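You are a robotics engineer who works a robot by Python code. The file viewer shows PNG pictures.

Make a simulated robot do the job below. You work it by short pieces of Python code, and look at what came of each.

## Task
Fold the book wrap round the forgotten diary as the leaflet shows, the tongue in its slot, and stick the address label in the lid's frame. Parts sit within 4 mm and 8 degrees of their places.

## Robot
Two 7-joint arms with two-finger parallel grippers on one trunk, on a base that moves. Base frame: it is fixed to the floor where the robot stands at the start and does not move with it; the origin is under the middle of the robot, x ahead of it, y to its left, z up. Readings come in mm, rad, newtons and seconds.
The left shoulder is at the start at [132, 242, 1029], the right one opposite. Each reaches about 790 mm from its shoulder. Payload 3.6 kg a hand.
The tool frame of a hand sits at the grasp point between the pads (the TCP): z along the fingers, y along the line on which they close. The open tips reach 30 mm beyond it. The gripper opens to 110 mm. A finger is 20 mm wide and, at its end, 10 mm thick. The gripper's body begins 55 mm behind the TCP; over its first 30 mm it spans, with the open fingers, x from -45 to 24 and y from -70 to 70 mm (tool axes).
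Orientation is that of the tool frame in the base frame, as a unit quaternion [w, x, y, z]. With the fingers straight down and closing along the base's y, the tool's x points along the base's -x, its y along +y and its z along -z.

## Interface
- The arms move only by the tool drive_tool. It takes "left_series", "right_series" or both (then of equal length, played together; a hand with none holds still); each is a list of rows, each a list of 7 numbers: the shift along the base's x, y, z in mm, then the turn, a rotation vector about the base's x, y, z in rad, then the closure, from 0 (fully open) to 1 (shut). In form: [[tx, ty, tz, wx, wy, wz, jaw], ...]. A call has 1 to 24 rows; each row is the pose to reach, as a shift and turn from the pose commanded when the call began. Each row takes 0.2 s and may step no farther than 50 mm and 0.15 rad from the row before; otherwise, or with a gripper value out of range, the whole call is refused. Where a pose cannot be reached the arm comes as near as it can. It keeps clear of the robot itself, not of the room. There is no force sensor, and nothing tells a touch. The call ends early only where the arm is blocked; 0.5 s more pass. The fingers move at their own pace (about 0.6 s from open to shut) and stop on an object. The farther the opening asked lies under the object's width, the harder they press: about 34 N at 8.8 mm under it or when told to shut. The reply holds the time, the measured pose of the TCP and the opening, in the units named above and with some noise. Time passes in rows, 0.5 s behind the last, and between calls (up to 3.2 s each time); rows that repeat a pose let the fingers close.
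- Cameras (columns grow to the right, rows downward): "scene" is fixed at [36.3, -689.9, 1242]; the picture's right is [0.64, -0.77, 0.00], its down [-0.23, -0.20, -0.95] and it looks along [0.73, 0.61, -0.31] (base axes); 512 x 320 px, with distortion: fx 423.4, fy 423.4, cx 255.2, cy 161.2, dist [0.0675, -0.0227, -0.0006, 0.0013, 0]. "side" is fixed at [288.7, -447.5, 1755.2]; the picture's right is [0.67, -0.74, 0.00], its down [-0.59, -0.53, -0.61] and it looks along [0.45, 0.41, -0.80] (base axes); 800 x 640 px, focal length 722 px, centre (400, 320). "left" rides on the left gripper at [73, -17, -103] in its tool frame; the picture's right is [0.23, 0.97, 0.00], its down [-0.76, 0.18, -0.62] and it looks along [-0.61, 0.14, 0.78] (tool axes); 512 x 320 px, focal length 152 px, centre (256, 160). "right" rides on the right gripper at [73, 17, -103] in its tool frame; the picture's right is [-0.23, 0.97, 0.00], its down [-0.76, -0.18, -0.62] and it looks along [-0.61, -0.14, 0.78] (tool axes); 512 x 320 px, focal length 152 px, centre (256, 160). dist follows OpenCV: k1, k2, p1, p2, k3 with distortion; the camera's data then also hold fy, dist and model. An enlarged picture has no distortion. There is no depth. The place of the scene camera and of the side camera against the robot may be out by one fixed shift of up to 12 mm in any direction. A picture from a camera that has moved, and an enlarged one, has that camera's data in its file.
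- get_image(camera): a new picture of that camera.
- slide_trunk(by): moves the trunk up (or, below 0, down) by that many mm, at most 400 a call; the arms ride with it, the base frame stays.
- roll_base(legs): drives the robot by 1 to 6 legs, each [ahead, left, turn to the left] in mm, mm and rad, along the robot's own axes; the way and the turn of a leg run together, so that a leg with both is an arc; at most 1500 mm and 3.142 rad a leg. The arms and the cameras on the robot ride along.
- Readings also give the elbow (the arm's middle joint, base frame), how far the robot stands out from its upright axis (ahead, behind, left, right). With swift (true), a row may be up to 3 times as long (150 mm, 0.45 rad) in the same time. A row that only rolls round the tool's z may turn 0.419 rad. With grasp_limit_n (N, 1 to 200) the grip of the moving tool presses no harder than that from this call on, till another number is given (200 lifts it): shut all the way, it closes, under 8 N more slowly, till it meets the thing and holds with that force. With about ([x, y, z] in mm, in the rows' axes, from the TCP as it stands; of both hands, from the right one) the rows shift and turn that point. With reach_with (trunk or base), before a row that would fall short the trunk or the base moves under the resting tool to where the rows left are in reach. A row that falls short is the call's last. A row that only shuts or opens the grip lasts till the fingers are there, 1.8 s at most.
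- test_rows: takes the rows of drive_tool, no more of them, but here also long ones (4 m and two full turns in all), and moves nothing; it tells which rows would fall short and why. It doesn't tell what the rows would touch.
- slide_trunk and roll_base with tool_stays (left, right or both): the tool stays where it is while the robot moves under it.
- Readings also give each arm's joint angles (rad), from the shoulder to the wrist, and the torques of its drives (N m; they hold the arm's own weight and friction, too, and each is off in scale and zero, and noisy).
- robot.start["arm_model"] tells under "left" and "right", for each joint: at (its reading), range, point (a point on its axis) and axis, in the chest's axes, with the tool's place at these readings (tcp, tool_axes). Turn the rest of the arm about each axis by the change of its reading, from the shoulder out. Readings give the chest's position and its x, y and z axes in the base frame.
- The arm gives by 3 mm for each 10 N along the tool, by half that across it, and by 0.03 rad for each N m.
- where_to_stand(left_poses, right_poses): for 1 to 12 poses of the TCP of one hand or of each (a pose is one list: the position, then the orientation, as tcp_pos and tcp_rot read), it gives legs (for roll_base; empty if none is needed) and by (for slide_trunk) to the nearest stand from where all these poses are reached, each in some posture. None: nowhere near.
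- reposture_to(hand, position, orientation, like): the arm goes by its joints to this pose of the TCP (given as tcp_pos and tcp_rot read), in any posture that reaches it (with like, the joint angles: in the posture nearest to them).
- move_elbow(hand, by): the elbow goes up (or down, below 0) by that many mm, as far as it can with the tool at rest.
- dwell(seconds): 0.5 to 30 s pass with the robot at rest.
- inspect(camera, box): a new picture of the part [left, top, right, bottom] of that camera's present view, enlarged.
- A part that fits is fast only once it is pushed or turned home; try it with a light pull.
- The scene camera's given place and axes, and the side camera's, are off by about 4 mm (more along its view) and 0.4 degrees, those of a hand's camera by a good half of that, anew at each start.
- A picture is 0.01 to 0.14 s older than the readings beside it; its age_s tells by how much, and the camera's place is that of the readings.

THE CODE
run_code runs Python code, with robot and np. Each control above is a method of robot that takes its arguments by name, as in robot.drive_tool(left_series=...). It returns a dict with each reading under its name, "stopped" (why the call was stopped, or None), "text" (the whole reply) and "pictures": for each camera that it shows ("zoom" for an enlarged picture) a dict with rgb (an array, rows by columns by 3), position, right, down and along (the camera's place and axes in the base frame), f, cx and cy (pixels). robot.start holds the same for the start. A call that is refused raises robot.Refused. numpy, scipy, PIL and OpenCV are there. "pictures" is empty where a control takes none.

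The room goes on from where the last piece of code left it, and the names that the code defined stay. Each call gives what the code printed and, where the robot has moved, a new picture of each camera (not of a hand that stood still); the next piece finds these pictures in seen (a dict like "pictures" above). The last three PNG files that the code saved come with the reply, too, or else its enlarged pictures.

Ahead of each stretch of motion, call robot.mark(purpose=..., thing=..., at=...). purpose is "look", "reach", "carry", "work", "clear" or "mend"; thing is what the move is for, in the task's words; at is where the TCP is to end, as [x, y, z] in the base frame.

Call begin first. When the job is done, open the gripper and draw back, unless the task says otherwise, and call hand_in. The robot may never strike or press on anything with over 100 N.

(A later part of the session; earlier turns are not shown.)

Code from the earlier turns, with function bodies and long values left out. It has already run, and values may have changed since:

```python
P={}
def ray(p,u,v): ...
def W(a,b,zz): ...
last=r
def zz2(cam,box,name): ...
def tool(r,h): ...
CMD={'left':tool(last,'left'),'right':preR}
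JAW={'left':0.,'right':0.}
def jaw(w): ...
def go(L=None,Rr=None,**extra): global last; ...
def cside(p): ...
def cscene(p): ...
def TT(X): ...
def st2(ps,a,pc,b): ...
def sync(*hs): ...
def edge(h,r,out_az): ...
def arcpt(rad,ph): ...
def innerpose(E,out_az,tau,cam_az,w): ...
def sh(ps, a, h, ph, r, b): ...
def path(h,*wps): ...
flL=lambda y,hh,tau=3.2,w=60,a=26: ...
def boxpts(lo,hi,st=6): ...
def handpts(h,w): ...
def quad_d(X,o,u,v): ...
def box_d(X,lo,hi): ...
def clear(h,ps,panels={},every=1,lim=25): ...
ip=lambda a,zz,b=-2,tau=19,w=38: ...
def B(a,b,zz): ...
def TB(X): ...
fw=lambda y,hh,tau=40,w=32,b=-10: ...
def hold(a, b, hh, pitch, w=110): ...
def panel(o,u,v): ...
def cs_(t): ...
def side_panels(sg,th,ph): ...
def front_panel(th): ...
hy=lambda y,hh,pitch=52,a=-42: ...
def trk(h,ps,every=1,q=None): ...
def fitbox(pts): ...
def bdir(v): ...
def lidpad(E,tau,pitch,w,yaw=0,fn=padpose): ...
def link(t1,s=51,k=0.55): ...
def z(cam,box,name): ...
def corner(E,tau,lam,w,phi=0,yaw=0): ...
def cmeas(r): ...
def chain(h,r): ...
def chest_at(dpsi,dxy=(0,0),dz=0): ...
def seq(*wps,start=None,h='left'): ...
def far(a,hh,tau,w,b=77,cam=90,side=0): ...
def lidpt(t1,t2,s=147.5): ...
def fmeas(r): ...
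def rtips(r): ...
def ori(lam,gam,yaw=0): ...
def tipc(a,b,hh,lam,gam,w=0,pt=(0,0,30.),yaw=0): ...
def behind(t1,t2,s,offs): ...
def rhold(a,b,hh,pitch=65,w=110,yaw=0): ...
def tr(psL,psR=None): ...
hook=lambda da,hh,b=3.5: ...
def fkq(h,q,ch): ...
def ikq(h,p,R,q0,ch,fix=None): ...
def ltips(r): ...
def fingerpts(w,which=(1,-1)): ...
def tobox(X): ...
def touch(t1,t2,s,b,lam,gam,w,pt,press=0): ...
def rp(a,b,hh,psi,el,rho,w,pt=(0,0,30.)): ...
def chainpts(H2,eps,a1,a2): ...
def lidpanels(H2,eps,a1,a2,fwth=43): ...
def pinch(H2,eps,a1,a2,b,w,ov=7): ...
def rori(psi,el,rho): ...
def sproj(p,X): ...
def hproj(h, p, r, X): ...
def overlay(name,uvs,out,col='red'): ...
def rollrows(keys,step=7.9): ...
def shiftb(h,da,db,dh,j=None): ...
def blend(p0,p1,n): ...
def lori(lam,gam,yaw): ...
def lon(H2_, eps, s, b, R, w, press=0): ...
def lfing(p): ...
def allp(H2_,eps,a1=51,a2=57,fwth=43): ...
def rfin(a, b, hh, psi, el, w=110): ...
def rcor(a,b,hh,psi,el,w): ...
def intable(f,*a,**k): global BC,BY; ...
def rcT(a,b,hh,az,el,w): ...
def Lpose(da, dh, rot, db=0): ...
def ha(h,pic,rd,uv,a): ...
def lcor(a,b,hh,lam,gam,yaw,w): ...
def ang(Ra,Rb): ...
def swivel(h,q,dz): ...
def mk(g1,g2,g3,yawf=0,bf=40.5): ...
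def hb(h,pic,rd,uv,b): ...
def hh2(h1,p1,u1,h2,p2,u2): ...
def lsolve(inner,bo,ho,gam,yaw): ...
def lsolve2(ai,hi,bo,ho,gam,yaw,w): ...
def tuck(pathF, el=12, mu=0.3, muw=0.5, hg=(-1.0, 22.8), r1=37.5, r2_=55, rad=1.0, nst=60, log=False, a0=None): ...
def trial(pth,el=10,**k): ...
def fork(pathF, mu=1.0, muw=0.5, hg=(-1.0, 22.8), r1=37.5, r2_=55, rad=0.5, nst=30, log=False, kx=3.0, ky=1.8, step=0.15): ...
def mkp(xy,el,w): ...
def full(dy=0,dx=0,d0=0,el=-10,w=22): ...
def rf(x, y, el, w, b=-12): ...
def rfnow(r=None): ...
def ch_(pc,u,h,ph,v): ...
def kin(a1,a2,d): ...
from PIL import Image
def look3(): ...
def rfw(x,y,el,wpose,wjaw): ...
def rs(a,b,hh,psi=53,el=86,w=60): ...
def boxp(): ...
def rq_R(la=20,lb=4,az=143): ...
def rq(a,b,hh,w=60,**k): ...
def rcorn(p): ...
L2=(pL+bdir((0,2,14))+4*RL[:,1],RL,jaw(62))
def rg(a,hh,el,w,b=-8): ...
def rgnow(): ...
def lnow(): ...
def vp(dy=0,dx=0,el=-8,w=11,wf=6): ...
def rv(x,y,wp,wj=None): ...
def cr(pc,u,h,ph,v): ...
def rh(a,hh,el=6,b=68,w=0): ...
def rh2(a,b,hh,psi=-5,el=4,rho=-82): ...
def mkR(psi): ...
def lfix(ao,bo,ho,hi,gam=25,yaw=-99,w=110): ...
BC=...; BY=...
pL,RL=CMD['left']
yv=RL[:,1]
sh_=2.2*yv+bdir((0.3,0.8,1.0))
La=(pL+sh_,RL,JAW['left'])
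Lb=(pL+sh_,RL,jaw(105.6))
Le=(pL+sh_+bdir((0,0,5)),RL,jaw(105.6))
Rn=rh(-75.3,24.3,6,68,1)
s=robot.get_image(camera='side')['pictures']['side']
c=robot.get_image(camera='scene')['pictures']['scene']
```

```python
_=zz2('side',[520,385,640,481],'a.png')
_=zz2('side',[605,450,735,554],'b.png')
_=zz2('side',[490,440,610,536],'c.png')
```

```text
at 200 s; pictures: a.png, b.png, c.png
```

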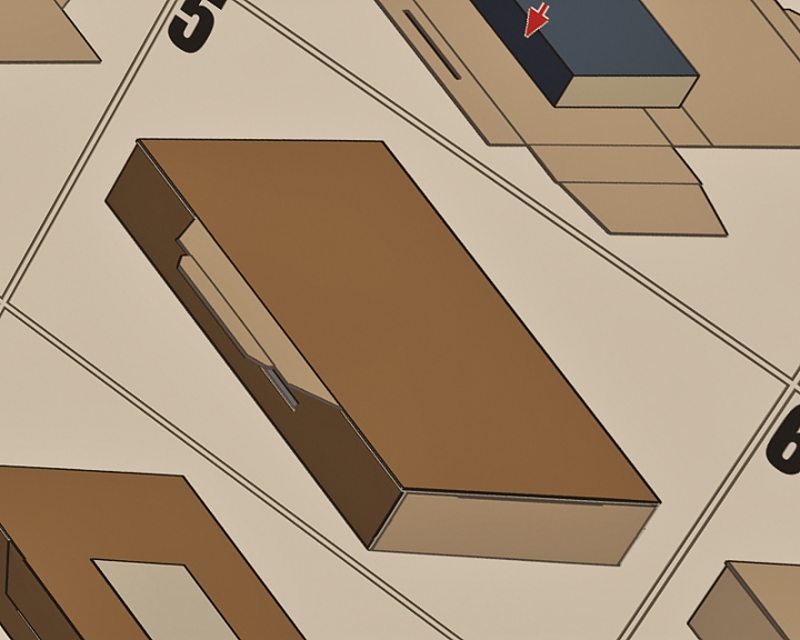

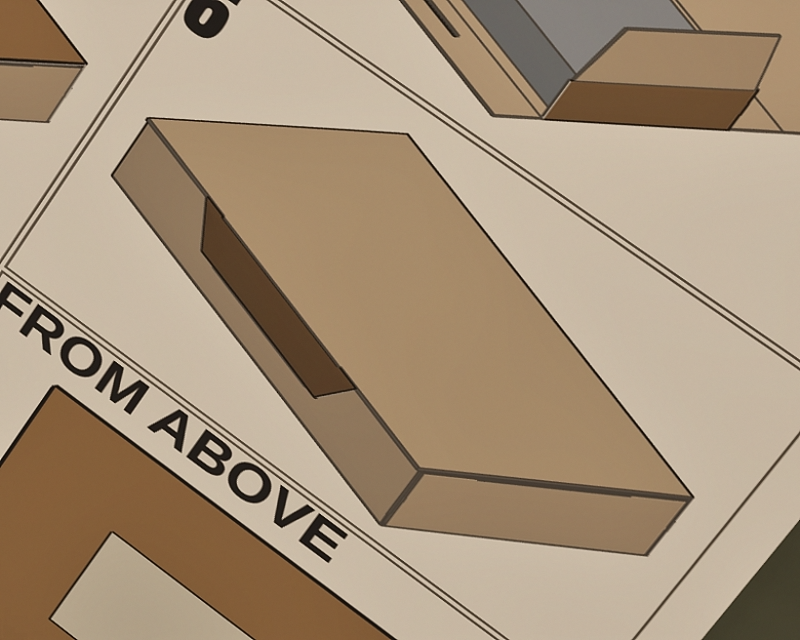

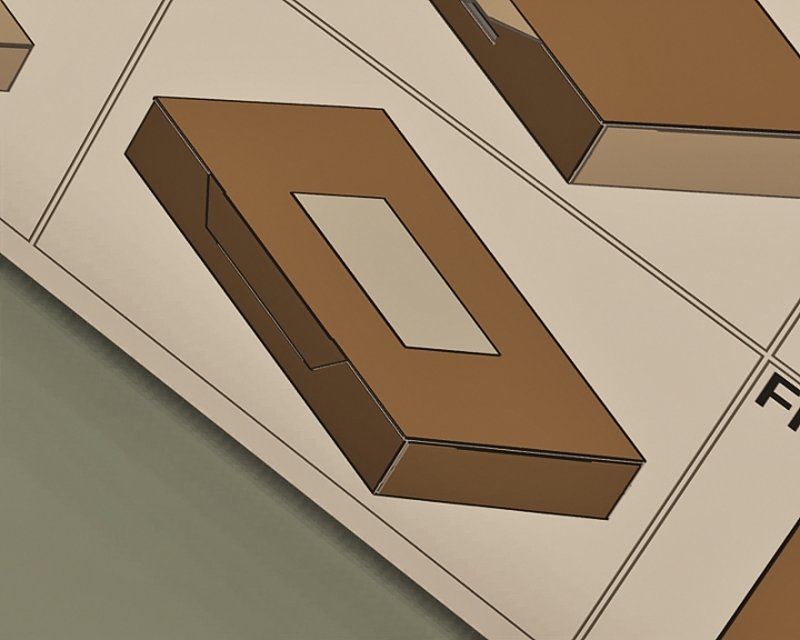

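```python
def bx(t): 
    return np.round(tobox(np.array([W(*t)]))[0],1)
pts={'rootR':((405,459),(499,404)),'kneeR':((361,486),(425,461)),'kneeL':((223,397),(213,394)),'rootL':((223,339),(222,320)),'lidFR':((487,506),(623,440)),'lidBR':((678,281),(936,266)),'baseFR':((499,540),(641,561)),'rwBtop':((699,297),(972,287)),'rwFtop':((501,487),(672,452))}
for k,(a_,b_) in pts.items():
    t,e=st2(P['s'],a_,P['c'],b_); print(k,bx(t),e)
P['r']=zz2('right',[215,50,300,135],'a.png')
Image.open('a.png').point(lambda v:min(255,int(255*(v/255)**0.55*1.15))).save('a.png')
P['c2']=zz2('scene',[160,200,210,232],'b.png')
Image.open('b.png').point(lambda v:min(255,int(255*(v/255)**0.65*1.1))).save('b.png')
```

```text
rootR [-78.8 -55.5  40.7] 0.3
kneeR [-95.4 -41.8  26.3] 0.4
kneeL [-96.1  41.1  26.7] 0.3
rootL [-77.3  55.2  40. ] 0.1
lidFR [-76.7 -99.7  40.1] 0.4
lidBR [  71.1 -100.4   40.2] 0.1
baseFR [ -72.1 -100.     1.3] 0.3
rwBtop [  72.2 -112.4   35.5] 0.4
rwFtop [-58.7 -97.2  28.6] 3.1
at 200 s; pictures: a.png, b.png
```

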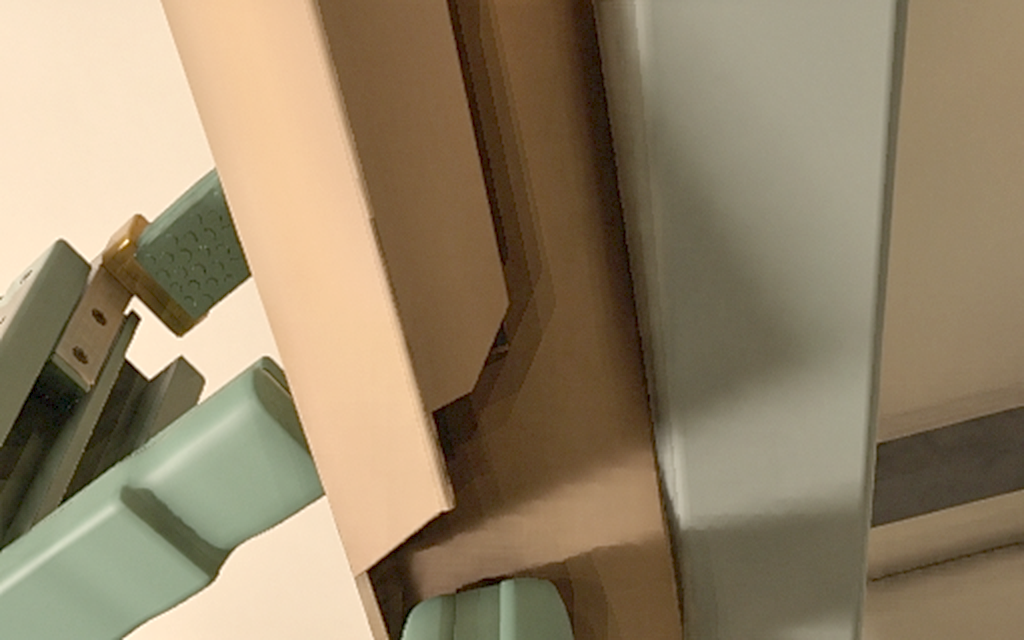

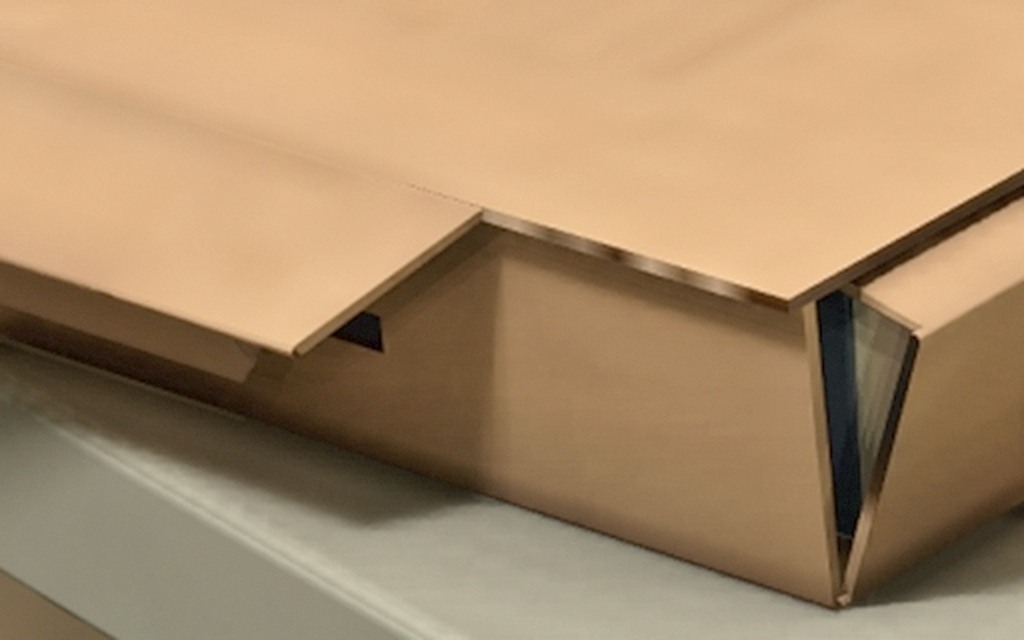

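```python
print('tip end L',hb('right',P['r'],last,(510,303),26))
print('tip shoulder L',hb('right',P['r'],last,(472,392),32))
print('tip root L',hb('right',P['r'],last,(432,412),32))
print('knee L',hb('right',P['r'],last,(450,510),42))
print('root L',hb('right',P['r'],last,(360,574),54.5))
print('slot L bottom?',ha('right',P['r'],last,(507,352),-73.3))
def cb(p,uv,b):
    o,d=ray(cscene(p),uv[0]/2,uv[1]/2); o_=tobox(np.array([o]))[0]; d_=tobox(np.array([o+d]))[0]-o_
    return np.round(o_+d_*(b-o_[1])/d_[1],1)
def ca(p,uv,a):
    o,d=ray(cscene(p),uv[0]/2,uv[1]/2); o_=tobox(np.array([o]))[0]; d_=tobox(np.array([o+d]))[0]-o_
    return np.round(o_+d_*(a-o_[0])/d_[0],1)
print('scene kneeR',cb(P['c2'],(294,352),-42),'rootR',cb(P['c2'],(483,210),-55),'tip',cb(P['c2'],(245,382),-26),cb(P['c2'],(245,382),-32))
print('slot R',ca(P['c2'],(381,316),-73.3),ca(P['c2'],(383,351),-73.3),'wall top',cb(P['c2'],(806,305),-100),'wall foot',cb(P['c2'],(836,604),-100),'lid',cb(P['c2'],(790,301),-100))
```

```text
tip end L [-91.8  26.   15.6]
tip shoulder L [-95.9  32.   21.2]
tip root L [-98.6  32.   25.4]
knee L [-98.6  42.   26.2]
root L [-80.4  54.5  39.4]
slot L bottom? [-73.3  35.8  15.9]
scene kneeR [-103.2  -42.    28. ] rootR [-85.4 -55.   41.7] tip [-95.1 -26.   16.9] [-101.1  -32.    20.9]
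slot R [-73.3 -26.6  16.5] [-73.3 -26.6  12. ] wall top [ -83.2 -100.    40.6] wall foot [ -80.6 -100.     3.1] lid [ -85.8 -100.    42.1]
at 200 s; pictures: none, as the robot has not moved
```

```python
def _rayb(cam,u,v):
    o,d=ray(cam,u,v)
    f=lambda X: tobox(np.array([W(*TT(X))]))[0]
    o_=f(o); return o_,(f(o+1000*d)-o_)/1000
def cb(p,uv,b):
    o_,d_=_rayb(cscene(p),uv[0]/2,uv[1]/2); return np.round(o_+d_*(b-o_[1])/d_[1],1)
def ca(p,uv,a):
    o_,d_=_rayb(cscene(p),uv[0]/2,uv[1]/2); return np.round(o_+d_*(a-o_[0])/d_[0],1)
def sb(p,uv,b):
    o_,d_=_rayb(cside(p),uv[0],uv[1]); return np.round(o_+d_*(b-o_[1])/d_[1],1)
def shh(p,uv,hh):
    o_,d_=_rayb(cside(p),uv[0],uv[1]); return np.round(o_+d_*(hh-o_[2])/d_[2],1)
print('scene kneeR',cb(P['c2'],(294,352),-42),'rootR',cb(P['c2'],(483,210),-55),'tip',cb(P['c2'],(245,382),-26),cb(P['c2'],(245,382),-32))
print('slot R',ca(P['c2'],(381,316),-73.3),ca(P['c2'],(383,351),-73.3),'wall top',cb(P['c2'],(806,305),-100),'wall foot',cb(P['c2'],(836,604),-100),'lid',cb(P['c2'],(790,301),-100))
```

```text
scene kneeR [-95.8 -42.   26.7] rootR [-77.8 -55.   40.4] tip [-87.8 -26.   15.6] [-93.7 -32.   19.6]
slot R [-73.3 -33.8  20. ] [-73.3 -33.8  15.6] wall top [ -75.5 -100.    39.2] wall foot [ -72.9 -100.     1.6] lid [ -78.1 -100.    40.7]
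at 200 s; pictures: none, as the robot has not moved
```

```python
cl=lfing((*CMD['left'],JAW['left'])); print(cl, JAW['left'], 110*(1-JAW['left']))
cr_=tobox(np.array([CMD['right'][0]+CMD['right'][1]@np.array([0,0,32.])]))[0]; print(cr_)
# L: inner finger 3.4 mm towards the outer one, outer one stays
pL,RL=CMD['left']; w0=110*(1-JAW['left'])
L1_=(pL+RL@np.array([0,1.7,0]),RL,jaw(w0-3.4)); print(lfing(L1_))
L1_=(L1_[0]+np.array([0,0,0.7]),RL,L1_[2]); print(lfing(L1_))
Lh=(pL,RL,JAW['left'])
psR=[rh(-81.5,25,5,71,0),rh(-82,37.5,2,70,0),rh(-77,38,2,70,0),rh(-71,38,2,70,0),rh(-71,38,2,70,0)]
psL=[Lh,Lh,Lh,L1_,L1_]
print(tr(psL,psR))
```

```text
[[-25.2, 55.5, 32.1], [75.1, 30.0, 11.0], [72.3, 12.1, 19.5], [84.6, 27.6, 9.0]] 0.040000000000000036 105.6
[-75.3  68.   24.3]
[[-22.0, 54.7, 31.4], [75.1, 30.0, 11.0], [72.3, 12.1, 19.5], [84.6, 27.6, 9.0]]
[[-22.0, 54.7, 32.1], [75.1, 30.0, 11.7], [72.3, 12.1, 20.2], [84.6, 27.6, 9.7]]
every row is in reach
at 200 s; pictures: scene, side
```

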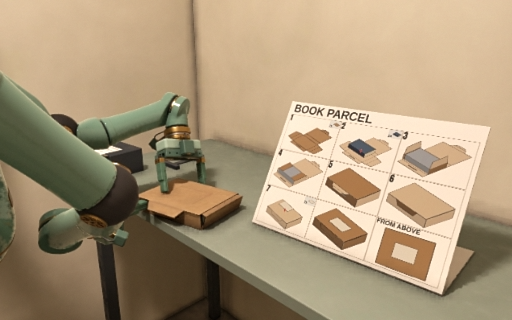

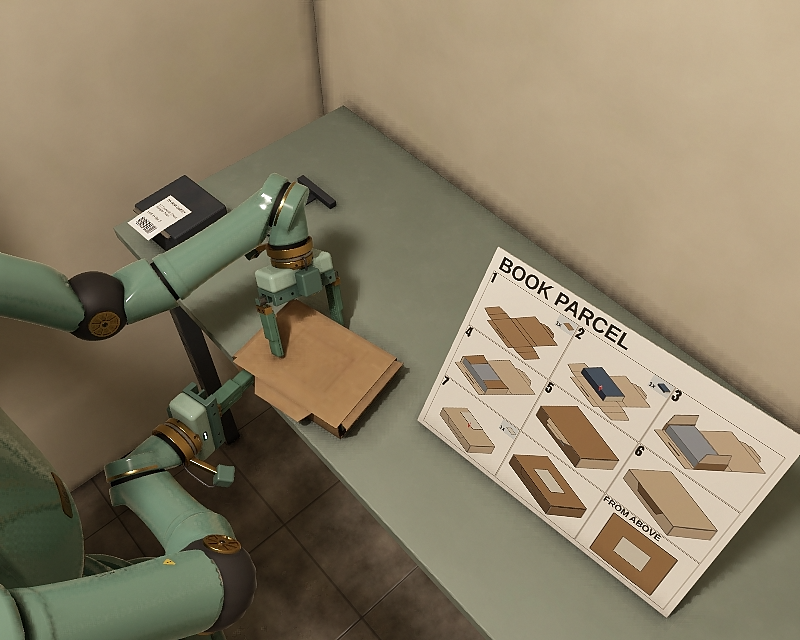

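```python
robot.mark(purpose='work',thing="book wrap's lid (push it square)",at=[float(v) for v in psR[-1][0]])
go(psL,psR)
print(tobox(np.array([tool(last,'right')[0]+tool(last,'right')[1]@np.array([0,0,32.])]))[0],lnow())
P['s']=zz2('side',[200,270,420,470],'a.png')
P['c2']=zz2('scene',[160,190,240,240],'b.png')
P['r']=zz2('right',[215,60,315,135],'c.png')
Image.open('c.png').point(lambda v:min(255,int(255*(v/255)**0.55*1.15))).save('c.png')
```

```text
left tcp [ -5.18  -9.04 858.7 ] dev [1.33 1.32 6.03] rot dev 1.4 w 104.2 [ 0.76 -0.1   0.17  1.11  2.52  2.44  0.88] elb [-251.93  104.57 1005.7 ]
right tcp [-147.57  -14.15  839.1 ] dev [-2.24  1.93 -0.02] rot dev 0.2 w 0.0 [ 0.87 -0.05 -2.08  1.33 -0.36 -1.66  0.99] elb [-345.04 -302.04  999.8 ]
[-72.76  72.42  37.95] [[-21.8, 55.9, 39.8], [76.6, 30.8, 16.5], [74.0, 12.8, 25.0], [86.0, 28.3, 14.3]]
at 201 s; pictures: scene, right, side, a.png, b.png, c.png
```

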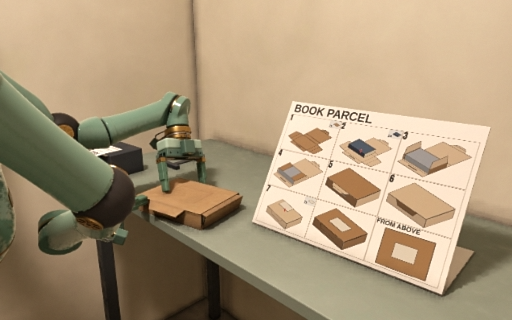

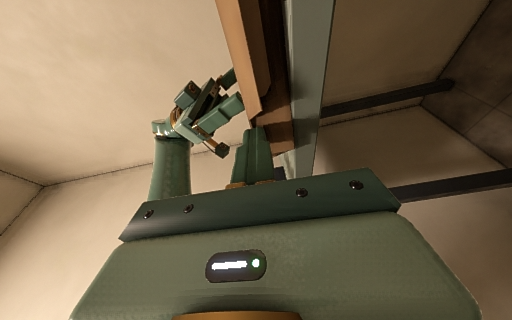

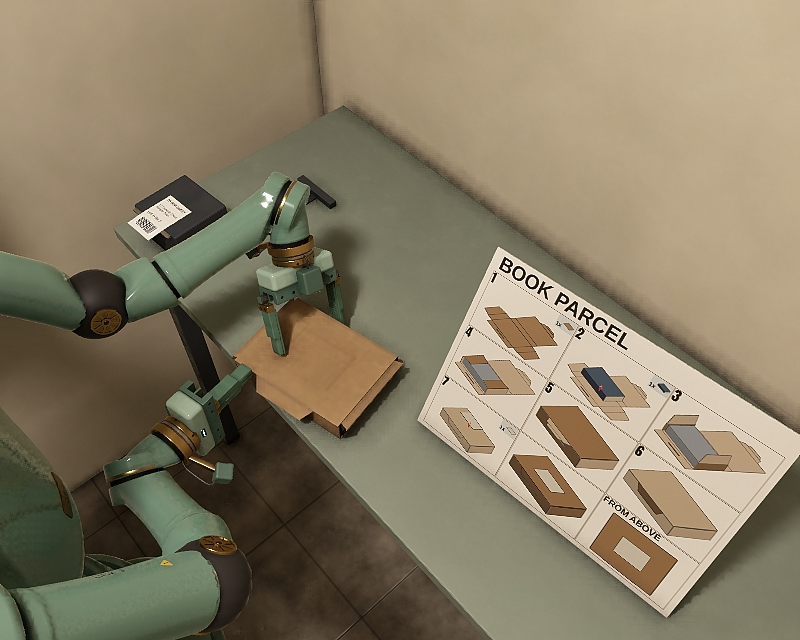

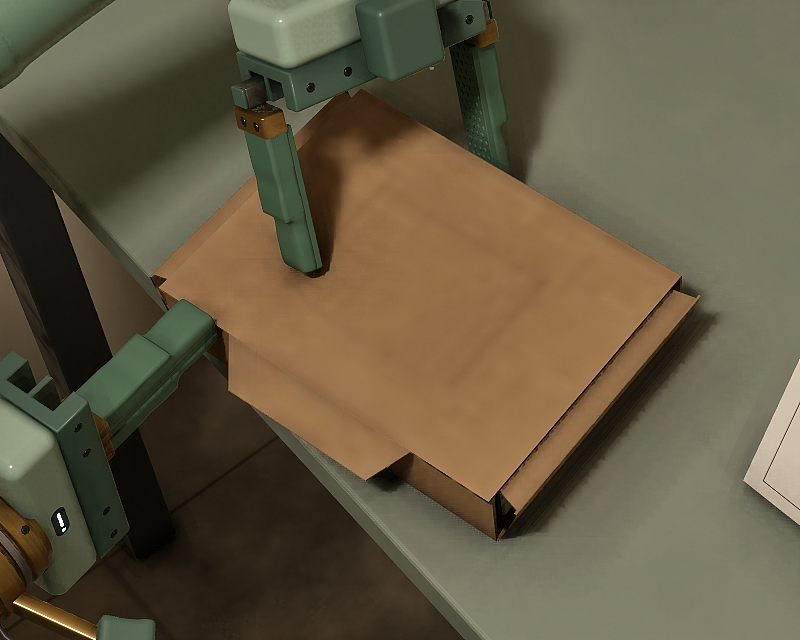

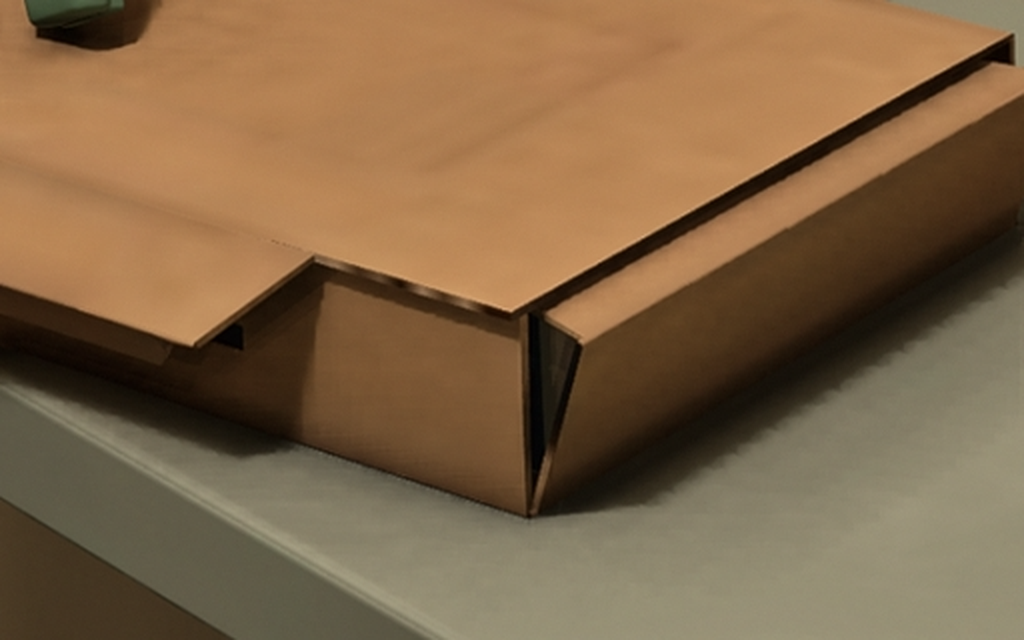

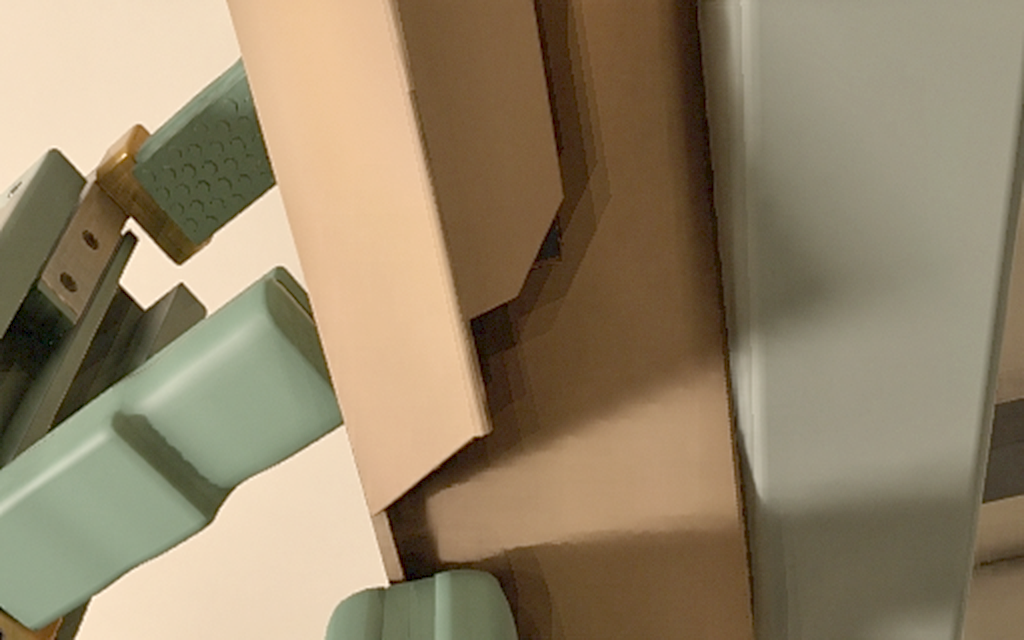

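```python
pts={'rootR':((413,453),(314,256)),'kneeR':((366,480),(194,345)),'lidFR':((491,501),(513,311)),'lidBR':((682,277),(1012,33)),'baseFR':((499,540),(531,516))}
for k,(a_,b_) in pts.items():
    t,e=st2(P['s'],a_,P['c2'],b_); print(k,bx(t),e)
print('side only: rootL',shh(P['s'],(229,333),40.5),'kneeL',shh(P['s'],(229,391),26.6),'lidFL',shh(P['s'],(160,285),40.5),'lidBL',shh(P['s'],(360,90),40.5),'rw back top',shh(P['s'],(700,297),35.5))
print('wall top',cb(P['c2'],(520,316),-100),'foot',cb(P['c2'],(527,514),-100),'slot',ca(P['c2'],(242,326),-73.3),ca(P['c2'],(243,348),-73.3),'tip',cb(P['c2'],(163,364),-26))
print('R cam: tip end L',hb('right',P['r'],last,(562,202),26),'root',hb('right',P['r'],last,(470,320),32),'knee',hb('right',P['r'],last,(483,434),42),'hinge',hb('right',P['r'],last,(375,513),55),'slot',ha('right',P['r'],last,(561,258),-73.3))
```

```text
rootR [-74.8 -55.9  40.6] 0.5
kneeR [-92.  -41.6  26.7] 0.1
lidFR [ -73.9 -100.1   40.9] 0.3
lidBR [  73.5 -101.1   41.3] 0.1
baseFR [-71.8 -99.9   0.9] 0.1
side only: rootL [-73.5  55.   40.5] kneeL [-92.2  41.2  26.6] lidFL [-71.8 100.   40.5] lidBL [74.6 98.5 40.5] rw back top [  72.2 -112.5   35.5]
wall top [ -72.5 -100.    39.4] foot [ -73.1 -100.     1.8] slot [-73.3 -35.4  21.3] [-73.3 -35.3  16.9] tip [-84.1 -26.   15.8]
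R cam: tip end L [-94.   26.   16.3] root [-98.6  32.   25.6] knee [-97.6  42.   26.5] hinge [-78.3  55.   39.7] slot [-73.3  35.7  15.8]
at 201 s; pictures: none, as the robot has not moved
```

```python
th=np.radians(BY); BC=BC+1.0*np.array([np.cos(th),np.sin(th)])-0.6*np.array([-np.sin(th),np.cos(th)]); BY=BY-0.45
print(BC,BY)
HG=np.array([-1.0,21.65])
def kin(a1,a2,d,r1=41,r2=90):
    d1=-np.array([np.cos(np.radians(a1)),np.sin(np.radians(a1))]); t_=np.radians(a1+a2); d2=-np.array([np.cos(t_),np.sin(t_)]); n=np.array([d2[1],-d2[0]])
    K=HG+22.1*d1; C=K+d*d2+0.8*n; E=K+12.55*d2
    M1=1.058*(a1-r1+4);M2=0.627*(a2-r2+4)
    A=np.array([[-(C-HG)[1],(C-HG)[0]],[-(C-K)[1],(C-K)[0]]]); F=np.linalg.solve(A,[M1,M2])
    return np.round(C,1),np.round(E,1),np.round(K,1),np.round(F,1),round(float((F@d2)/max(1e-6,-(F@n))),2)
for d in (4.5,5.5,7):
    print('d',d)
    for a1,a2 in [(38,90),(42,96),(48,102),(54,106),(58,107),(62,107),(66,106),(70,104),(75,101),(80,97)]:
        print(a1,a2,*kin(a1,a2,d))
```

```text
[-28.2  -61.67] 12.460308960881802
d 4.5
38 90 [-16.3   4. ] [-10.7  -1.8] [-18.4   8. ] [0.4 0.4] -0.12
42 96 [-14.6   3.3] [-8.1 -1.5] [-17.4   6.9] [1. 1.] 0.07
48 102 [-12.3   2.3] [-4.9 -1. ] [-15.8   5.2] [1.5 1.6] 0.25
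54 106 [-10.    1.5] [-2.2 -0.5] [-14.    3.8] [1.8 2.1] 0.39
58 107 [-8.6  1. ] [-0.6 -0.3] [-12.7   2.9] [1.9 2.3] 0.46
62 107 [-7.1  0.5] [ 0.9 -0.3] [-11.4   2.1] [1.9 2.3] 0.54
66 106 [-5.6  0. ] [ 2.4 -0.3] [-10.    1.5] [1.9 2.3] 0.63
70 104 [-4.2 -0.4] [ 3.9 -0.4] [-8.6  0.9] [1.9 2. ] 0.75
75 101 [-2.3 -0.8] [ 5.8 -0.6] [-6.7  0.3] [1.9 1.6] 0.99
80 97 [-0.4 -1.1] [ 7.7 -0.8] [-4.8 -0.1] [2.  1.1] 1.6
d 5.5
38 90 [-15.7   3.2] [-10.7  -1.8] [-18.4   8. ] [0.3 0.3] -0.14
42 96 [-13.9   2.6] [-8.1 -1.5] [-17.4   6.9] [0.8 0.8] 0.07
48 102 [-11.4   1.8] [-4.9 -1. ] [-15.8   5.2] [1.3 1.3] 0.25
54 106 [-9.1  1.1] [-2.2 -0.5] [-14.    3.8] [1.6 1.7] 0.41
58 107 [-7.6  0.7] [-0.6 -0.3] [-12.7   2.9] [1.7 1.9] 0.5
62 107 [-6.1  0.3] [ 0.9 -0.3] [-11.4   2.1] [1.7 1.9] 0.59
66 106 [-4.7 -0.1] [ 2.4 -0.3] [-10.    1.5] [1.7 1.8] 0.7
70 104 [-3.2 -0.5] [ 3.9 -0.4] [-8.6  0.9] [1.7 1.7] 0.85
75 101 [-1.3 -0.9] [ 5.8 -0.6] [-6.7  0.3] [1.8 1.3] 1.17
80 97 [ 0.6 -1.2] [ 7.7 -0.8] [-4.8 -0.1] [1.9 0.9] 1.92
d 7
38 90 [-14.7   2. ] [-10.7  -1.8] [-18.4   8. ] [0.2 0.3] -0.18
42 96 [-12.8   1.6] [-8.1 -1.5] [-17.4   6.9] [0.6 0.6] 0.06
48 102 [-10.1   1. ] [-4.9 -1. ] [-15.8   5.2] [1. 1.] 0.27
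54 106 [-7.7  0.6] [-2.2 -0.5] [-14.    3.8] [1.3 1.3] 0.44
58 107 [-6.2  0.3] [-0.6 -0.3] [-12.7   2.9] [1.4 1.5] 0.55
62 107 [-4.7  0. ] [ 0.9 -0.3] [-11.4   2.1] [1.5 1.5] 0.67
66 106 [-3.2 -0.3] [ 2.4 -0.3] [-10.    1.5] [1.5 1.4] 0.81
70 104 [-1.7 -0.6] [ 3.9 -0.4] [-8.6  0.9] [1.6 1.3] 1.01
75 101 [ 0.2 -1. ] [ 5.8 -0.6] [-6.7  0.3] [1.7 1. ] 1.42
80 97 [ 2.1 -1.3] [ 7.7 -0.8] [-4.8 -0.1] [1.9 0.7] 2.4
at 201 s; pictures: none, as the robot has not moved
```

```python
bR=8
def rfb(x,y,el,w): return rf(x,y,el,w,bR)
psR=[rh(-86,37,2,71,0),rf(-27,12,-2,8,60),rf(-28,5,-6,20,30),rfb(-25,3.2,-8,24),rfb(-19.5,3.2,-8,24),rfb(-15.4,3.1,-8,24),rfb(-11.8,1.9,-8,24),rfb(-9.3,1.15,-8,24)]
print(tr(None,psR))
for p_ in psR: print(np.round(tobox(np.array([p_[0]]))[0],1))
```

```text
every row is in reach
[-118.    71.    38.1]
[-133.3   60.    33.1]
[-135.1   30.    29.7]
[-132.6    8.    28.8]
[-127.1    8.    28.8]
[-123.     8.    28.7]
[-119.4    8.    27.5]
[-116.9    8.    26.7]
at 201 s; pictures: scene, side
```

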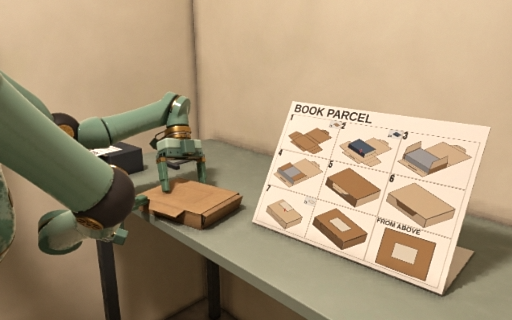

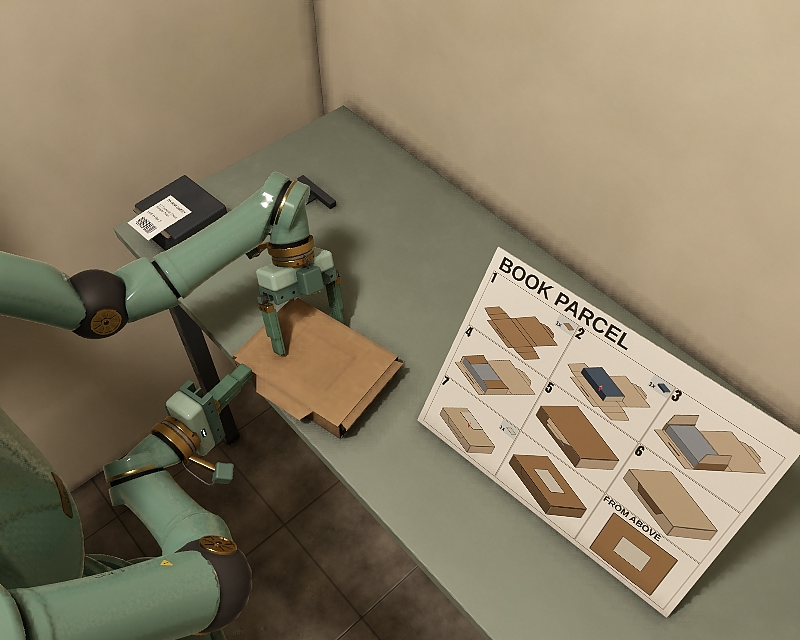

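```python
robot.mark(purpose='reach',thing='tongue',at=[float(v) for v in psR[4][0]])
go(None,psR[:5])
def look3():
    P['s2']=zz2('side',[225,350,345,446],'a.png')
    P['r']=zz2('right',[214,75,310,135],'b.png')
    Image.open('b.png').point(lambda v:min(255,int(255*(v/255)**0.55*1.15))).save('b.png')
    P['c']=zz2('scene',[135,190,215,240],'c.png')
    Image.open('c.png').point(lambda v:min(255,int(255*(v/255)**0.7*1.1))).save('c.png')
    print(rfnow()); print(lnow())
look3()
```

```text
left tcp [ -6.55 -10.48 858.2 ] dev [-0.04 -0.12  5.53] rot dev 1.3 w 104.0 [ 0.76 -0.1   0.17  1.12  2.52  2.44  0.88] elb [-252.42  103.42 1002.5 ]
right tcp [-152.47  -78.54  827.1 ] dev [ 1.52  2.73 -1.66] rot dev 0.4 w 24.0 [ 0.85  0.07 -2.15  1.29 -0.53 -1.78  1.22] elb [-358.22 -334.49  992.7 ]
[[-17.5  10.4   1.4]
 [-20.7  10.5  25.2]]
[[-24.8, 54.9, 39.0], [73.8, 30.9, 16.2], [71.4, 12.9, 24.8], [83.3, 28.5, 14.0]]
at 203 s; pictures: scene, right, side, a.png, b.png, c.png
```

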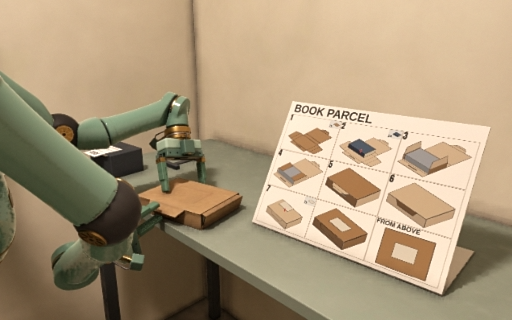

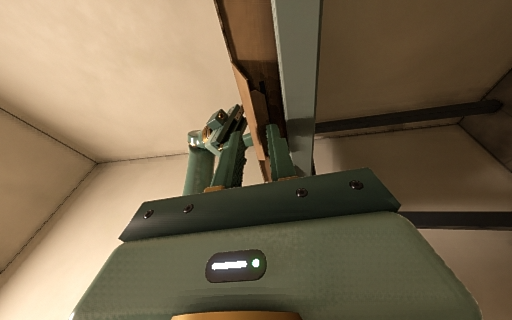

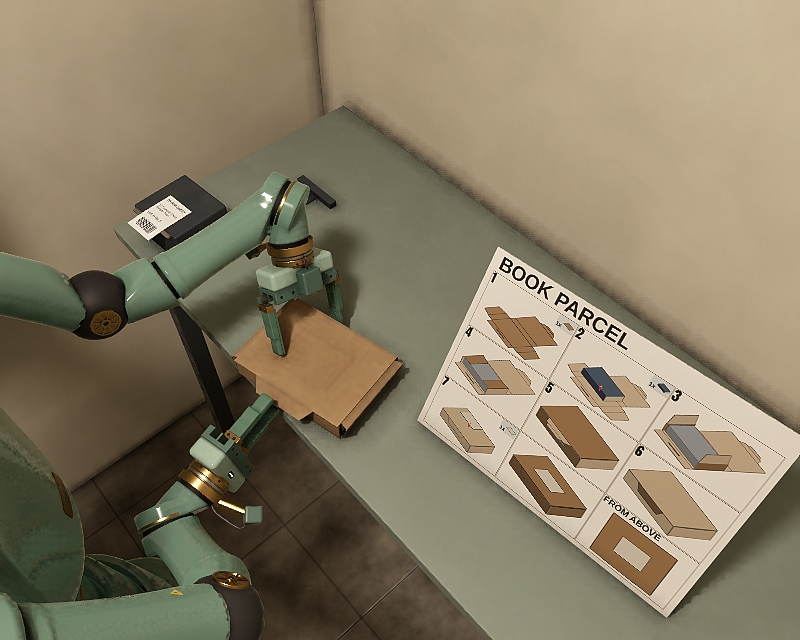

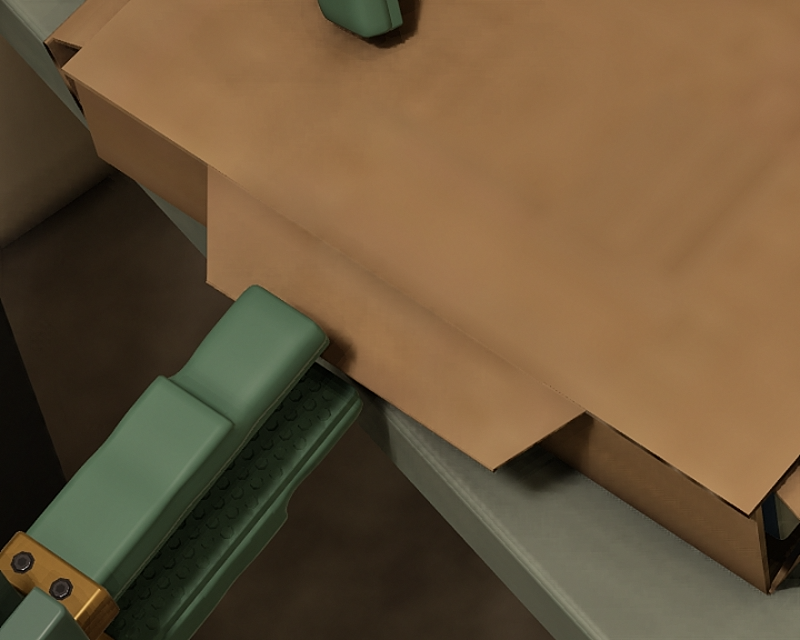

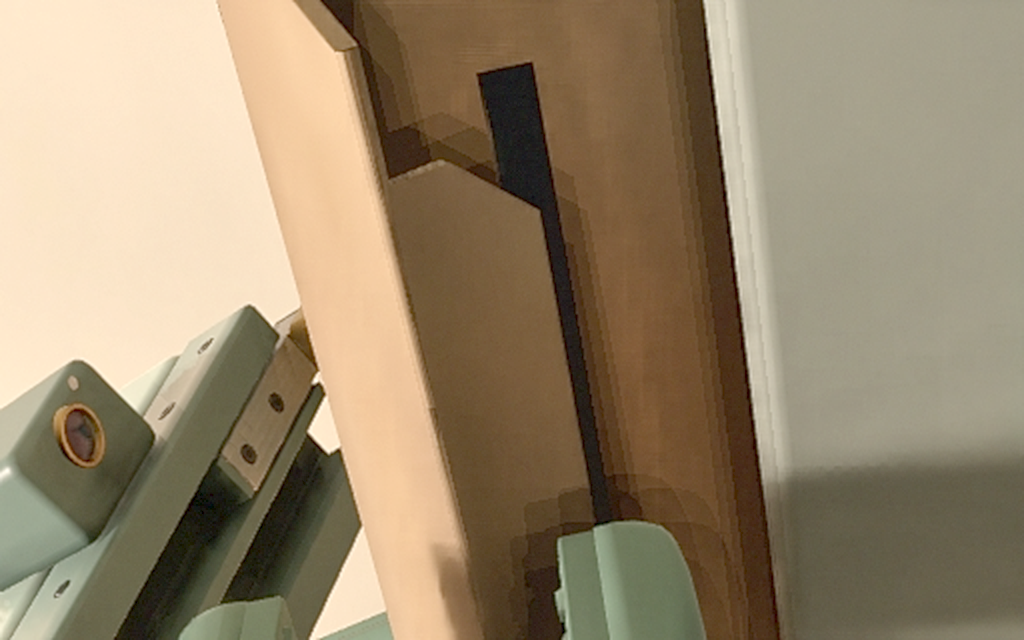

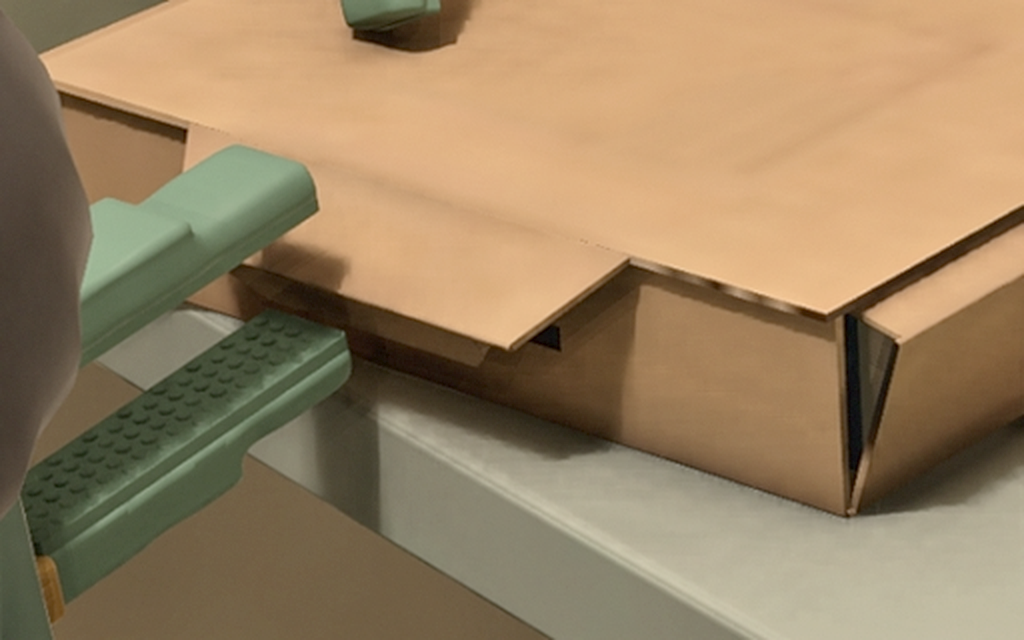

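```python
def xy(q): return np.round(np.array([q[0]+73.7,q[2]-18.2]),1),'b',round(float(q[1]),1)
pts={'rootR':((586,410),(628,258)),'kneeR':((494,470),(509,348)),'lidFR':((751,513),(828,314)),'baseFR':((771,593),(849,515)),'padR':((357,388),(343,331))}
for k,(a_,b_) in pts.items():
    t,e=st2(P['s2'],a_,P['c'],b_); print(k,bx(t),xy(bx(t)),e)
print('side only: rootL',shh(P['s2'],(209,164),40.5),'kneeL',shh(P['s2'],(207,283),26.6),'lidFL',shh(P['s2'],(62,68),40.5))
print('wall top',cb(P['c'],(836,318),-100),'foot',cb(P['c'],(845,513),-100),'slot',ca(P['c'],(559,326),-73.3),ca(P['c'],(560,349),-73.3),'tip',xy(cb(P['c'],(476,366),-26)),'padL',xy(cb(P['c'],(268,309),20)))
print('R cam slot top',ha('right',P['r'],last,(478,73),-73.3),'bottom',ha('right',P['r'],last,(532,63),-73.3),'tip end',ha('right',P['r'],last,(541,209),-85.5),'knee',ha('right',P['r'],last,(350,50),-93),'pad',ha('right',P['r'],last,(558,537),-91.5))
r=robot.dwell(seconds=0.5) if False else None
print(last['text'][:600])
```

```text
rootR [-75.8 -54.6  40.2] (array([-2.1, 22. ]), 'b', -54.6) 0.1
kneeR [-93.6 -41.8  26.6] (array([-19.9,   8.4]), 'b', -41.8) 0.0
lidFR [-75.  -99.7  40.7] (array([-1.3, 22.5]), 'b', -99.7) 0.0
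baseFR [ -72.6 -100.1    1.4] (array([  1.1, -16.8]), 'b', -100.1) 0.1
padR [-92.5   0.3  18.5] (array([-18.8,   0.3]), 'b', 0.3) 0.2
side only: rootL [-75.8  54.6  40.5] kneeL [-94.3  41.4  26.6] lidFL [-75.8  99.5  40.5]
wall top [ -73.4 -100.    39.3] foot [ -73.4 -100.     2.1] slot [-73.3 -34.2  20.8] [-73.3 -34.1  16.2] tip (array([-12.6,  -2.2]), 'b', -26.0) padL (array([-18.3,  -0.6]), 'b', 20.0)
R cam slot top [-73.3 -33.9  22. ] bottom [-73.3 -33.8  17.3] tip end [-85.5 -25.3  17. ] knee [-93.  -41.4  27.9] pad [-91.5   1.4  19.9]
time: 202.6
left_tcp_pos: [705.0, 106.7, 858.2]
left_tcp_rot: [0.068, 0.708, 0.661, -0.239]
left_grip_width: 104.0
left_joint angles: [0.756, -0.098, 0.169, 1.122, 2.515, 2.442, 0.881]
left_joint torques: [9.12, -1.98, -1.92, 0.77, -0.75, -1.27, -0.4]
left_elbow: [471.5, 244.2, 1002.5]
right_tcp_pos: [553.1, 53.3, 827.1]
right_tcp_rot: [0.563, -0.494, 0.434, -0.501]
right_grip_width: 24.0
right_joint angles: [0.846, 0.072, -2.145, 1.288, -0.529, -1.78, 1.218]
right_joint torques: [8.62, -4.13, 4.96, 1.26, -0.69, -0.88, 0.06]
right_elbow: [323.2, -181.2, 992.7]
right joints allow a turn about t
at 203 s; pictures: none, as the robot has not moved
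```

```python
psR=[rfb(-18.8,5.4,-8,24),rfb(-16.3,5.3,-8,24),rfb(-12.6,4.6,-8,24),rfb(-9.6,4.1,-8,24)]
t_=tr(None,psR); print(t_)
assert t_.startswith('every row')
robot.mark(purpose='work',thing='tongue (lead its tip to the slot)',at=[float(v) for v in psR[-1][0]])
go(None,psR); look3()
```

```text
every row is in reach
left tcp [ -6.55 -10.48 858.2 ] dev [-0.04 -0.12  5.53] rot dev 1.3 w 104.0 [ 0.76 -0.1   0.17  1.12  2.52  2.44  0.88] elb [-252.42  103.42 1002.5 ]
right tcp [-144.3   -77.84  828.3 ] dev [ 0.02  1.3  -1.36] rot dev 0.3 w 24.3 [ 0.85  0.06 -2.14  1.27 -0.53 -1.76  1.22] elb [-354.46 -336.94  991.6 ]
[[ -9.3   9.3   2.5]
 [-12.6   9.4  26.5]]
[[-24.8, 54.9, 39.0], [73.8, 30.9, 16.2], [71.4, 12.9, 24.8], [83.3, 28.5, 14.0]]
at 204 s; pictures: scene, right, side, a.png, b.png, c.png
```

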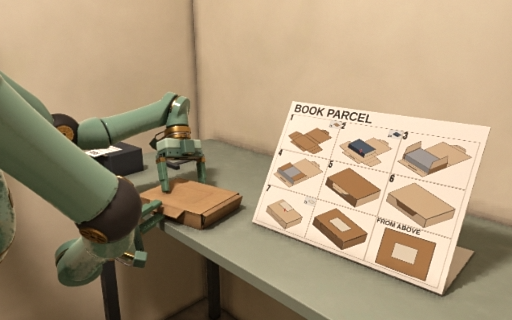

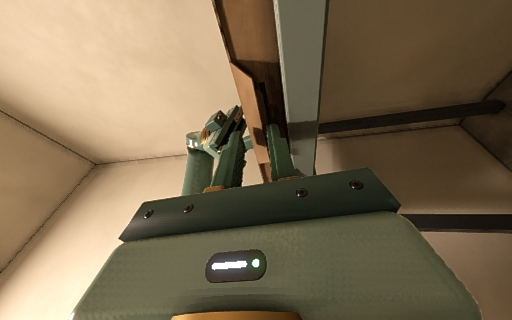

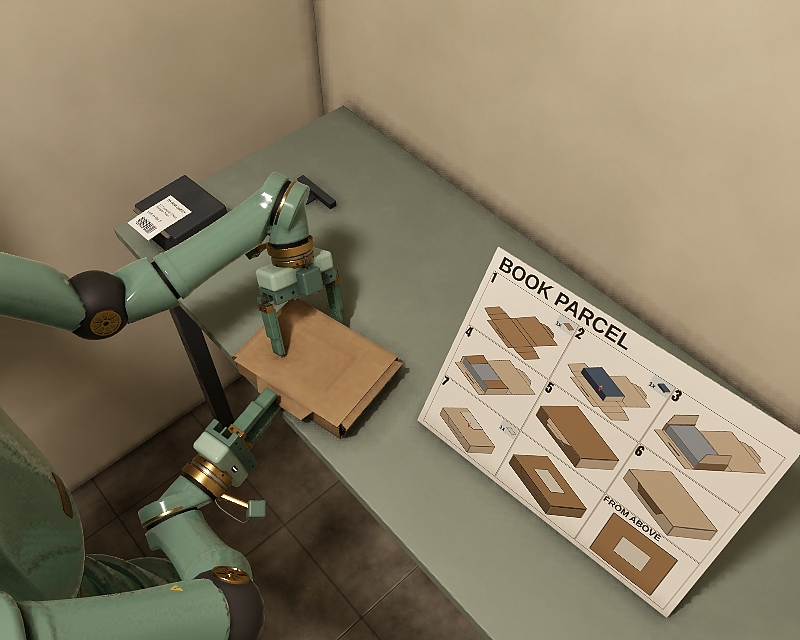

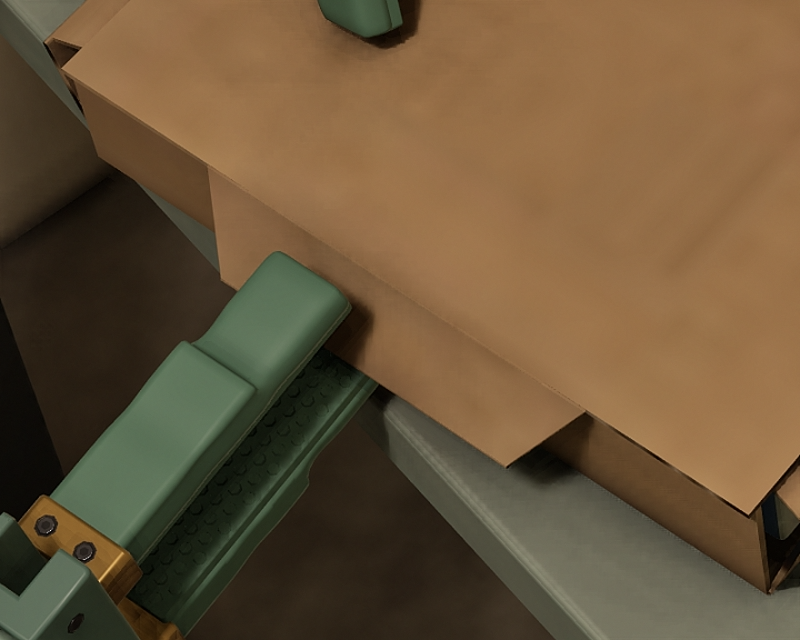

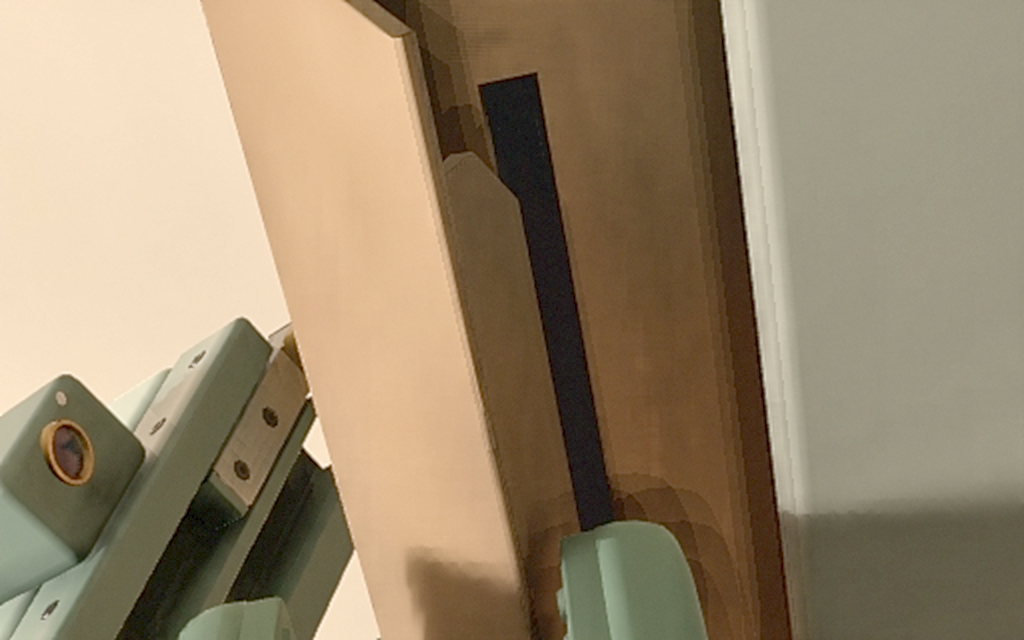

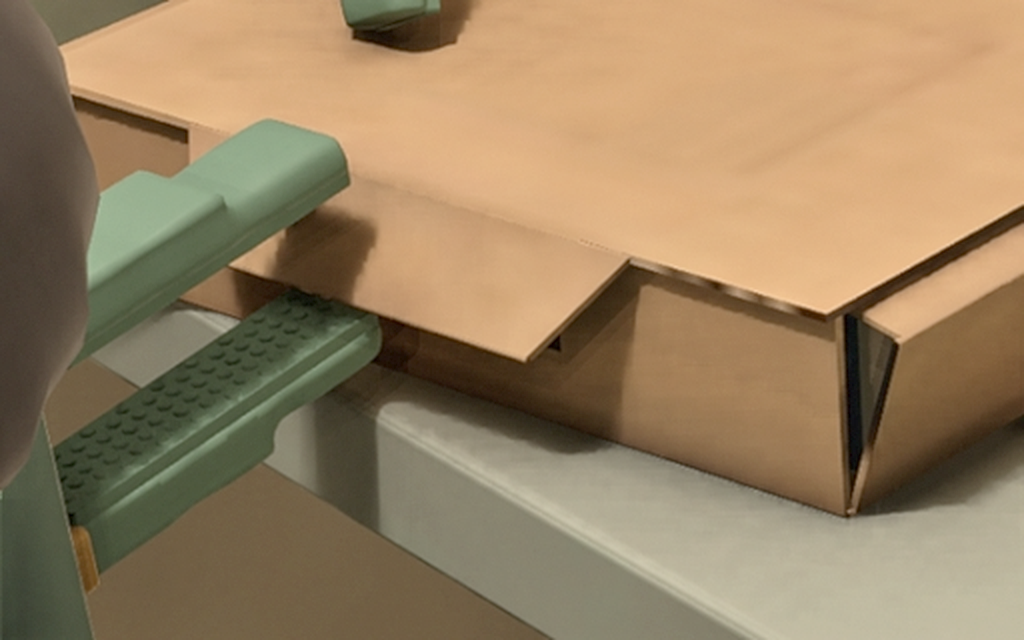

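```python
def meas(kneeS,kneeC,slotT,slotB,tipE,kneeR_=None):
    t,e=st2(P['s2'],kneeS,P['c'],kneeC); k=bx(t); print('knee corner',xy(k),e)
    dk=np.array([k[0]+73.7,k[2]-18.2])-[-2.1,22.1]; a1=np.degrees(np.arctan2(-dk[1],-dk[0])); print('a1',round(a1,1),'len',round(float(np.hypot(*dk)),1))
    st_=ha('right',P['r'],last,slotT,-73.3); sb_=ha('right',P['r'],last,slotB,-73.3); mid=(st_[2]+sb_[2])/2; print('slot',st_,sb_)
    K=np.array([-1.6,21.55])-22.3*np.array([np.cos(np.radians(a1)),np.sin(np.radians(a1))]); print('K',np.round(K,1))
    ex=K[0]+12
    for _ in range(4):
        q=ha('right',P['r'],last,tipE,ex-73.7); ey=q[2]-mid+0.75
        ex=K[0]+np.sqrt(max(1,12.55**2-(K[1]-ey)**2))
    print('tip end axis',round(ex,1),round(ey,1),'b',q[1],'a2',round(180-np.degrees(np.arctan2(K[1]-ey,ex-K[0]))-a1,1))
meas((507,467),(526,361),(479,86),(537,73),(519,199))
```

```text
knee corner (array([-16.2,   4.4]), 'b', -41.9) 0.1
a1 51.5 len 22.6
slot [-73.3 -32.3  22.6] [-73.3 -32.3  17.7]
K [-15.5   4.1]
tip end axis -3.3 1.1 b -23.9 a2 114.7
at 204 s; pictures: none, as the robot has not moved
```

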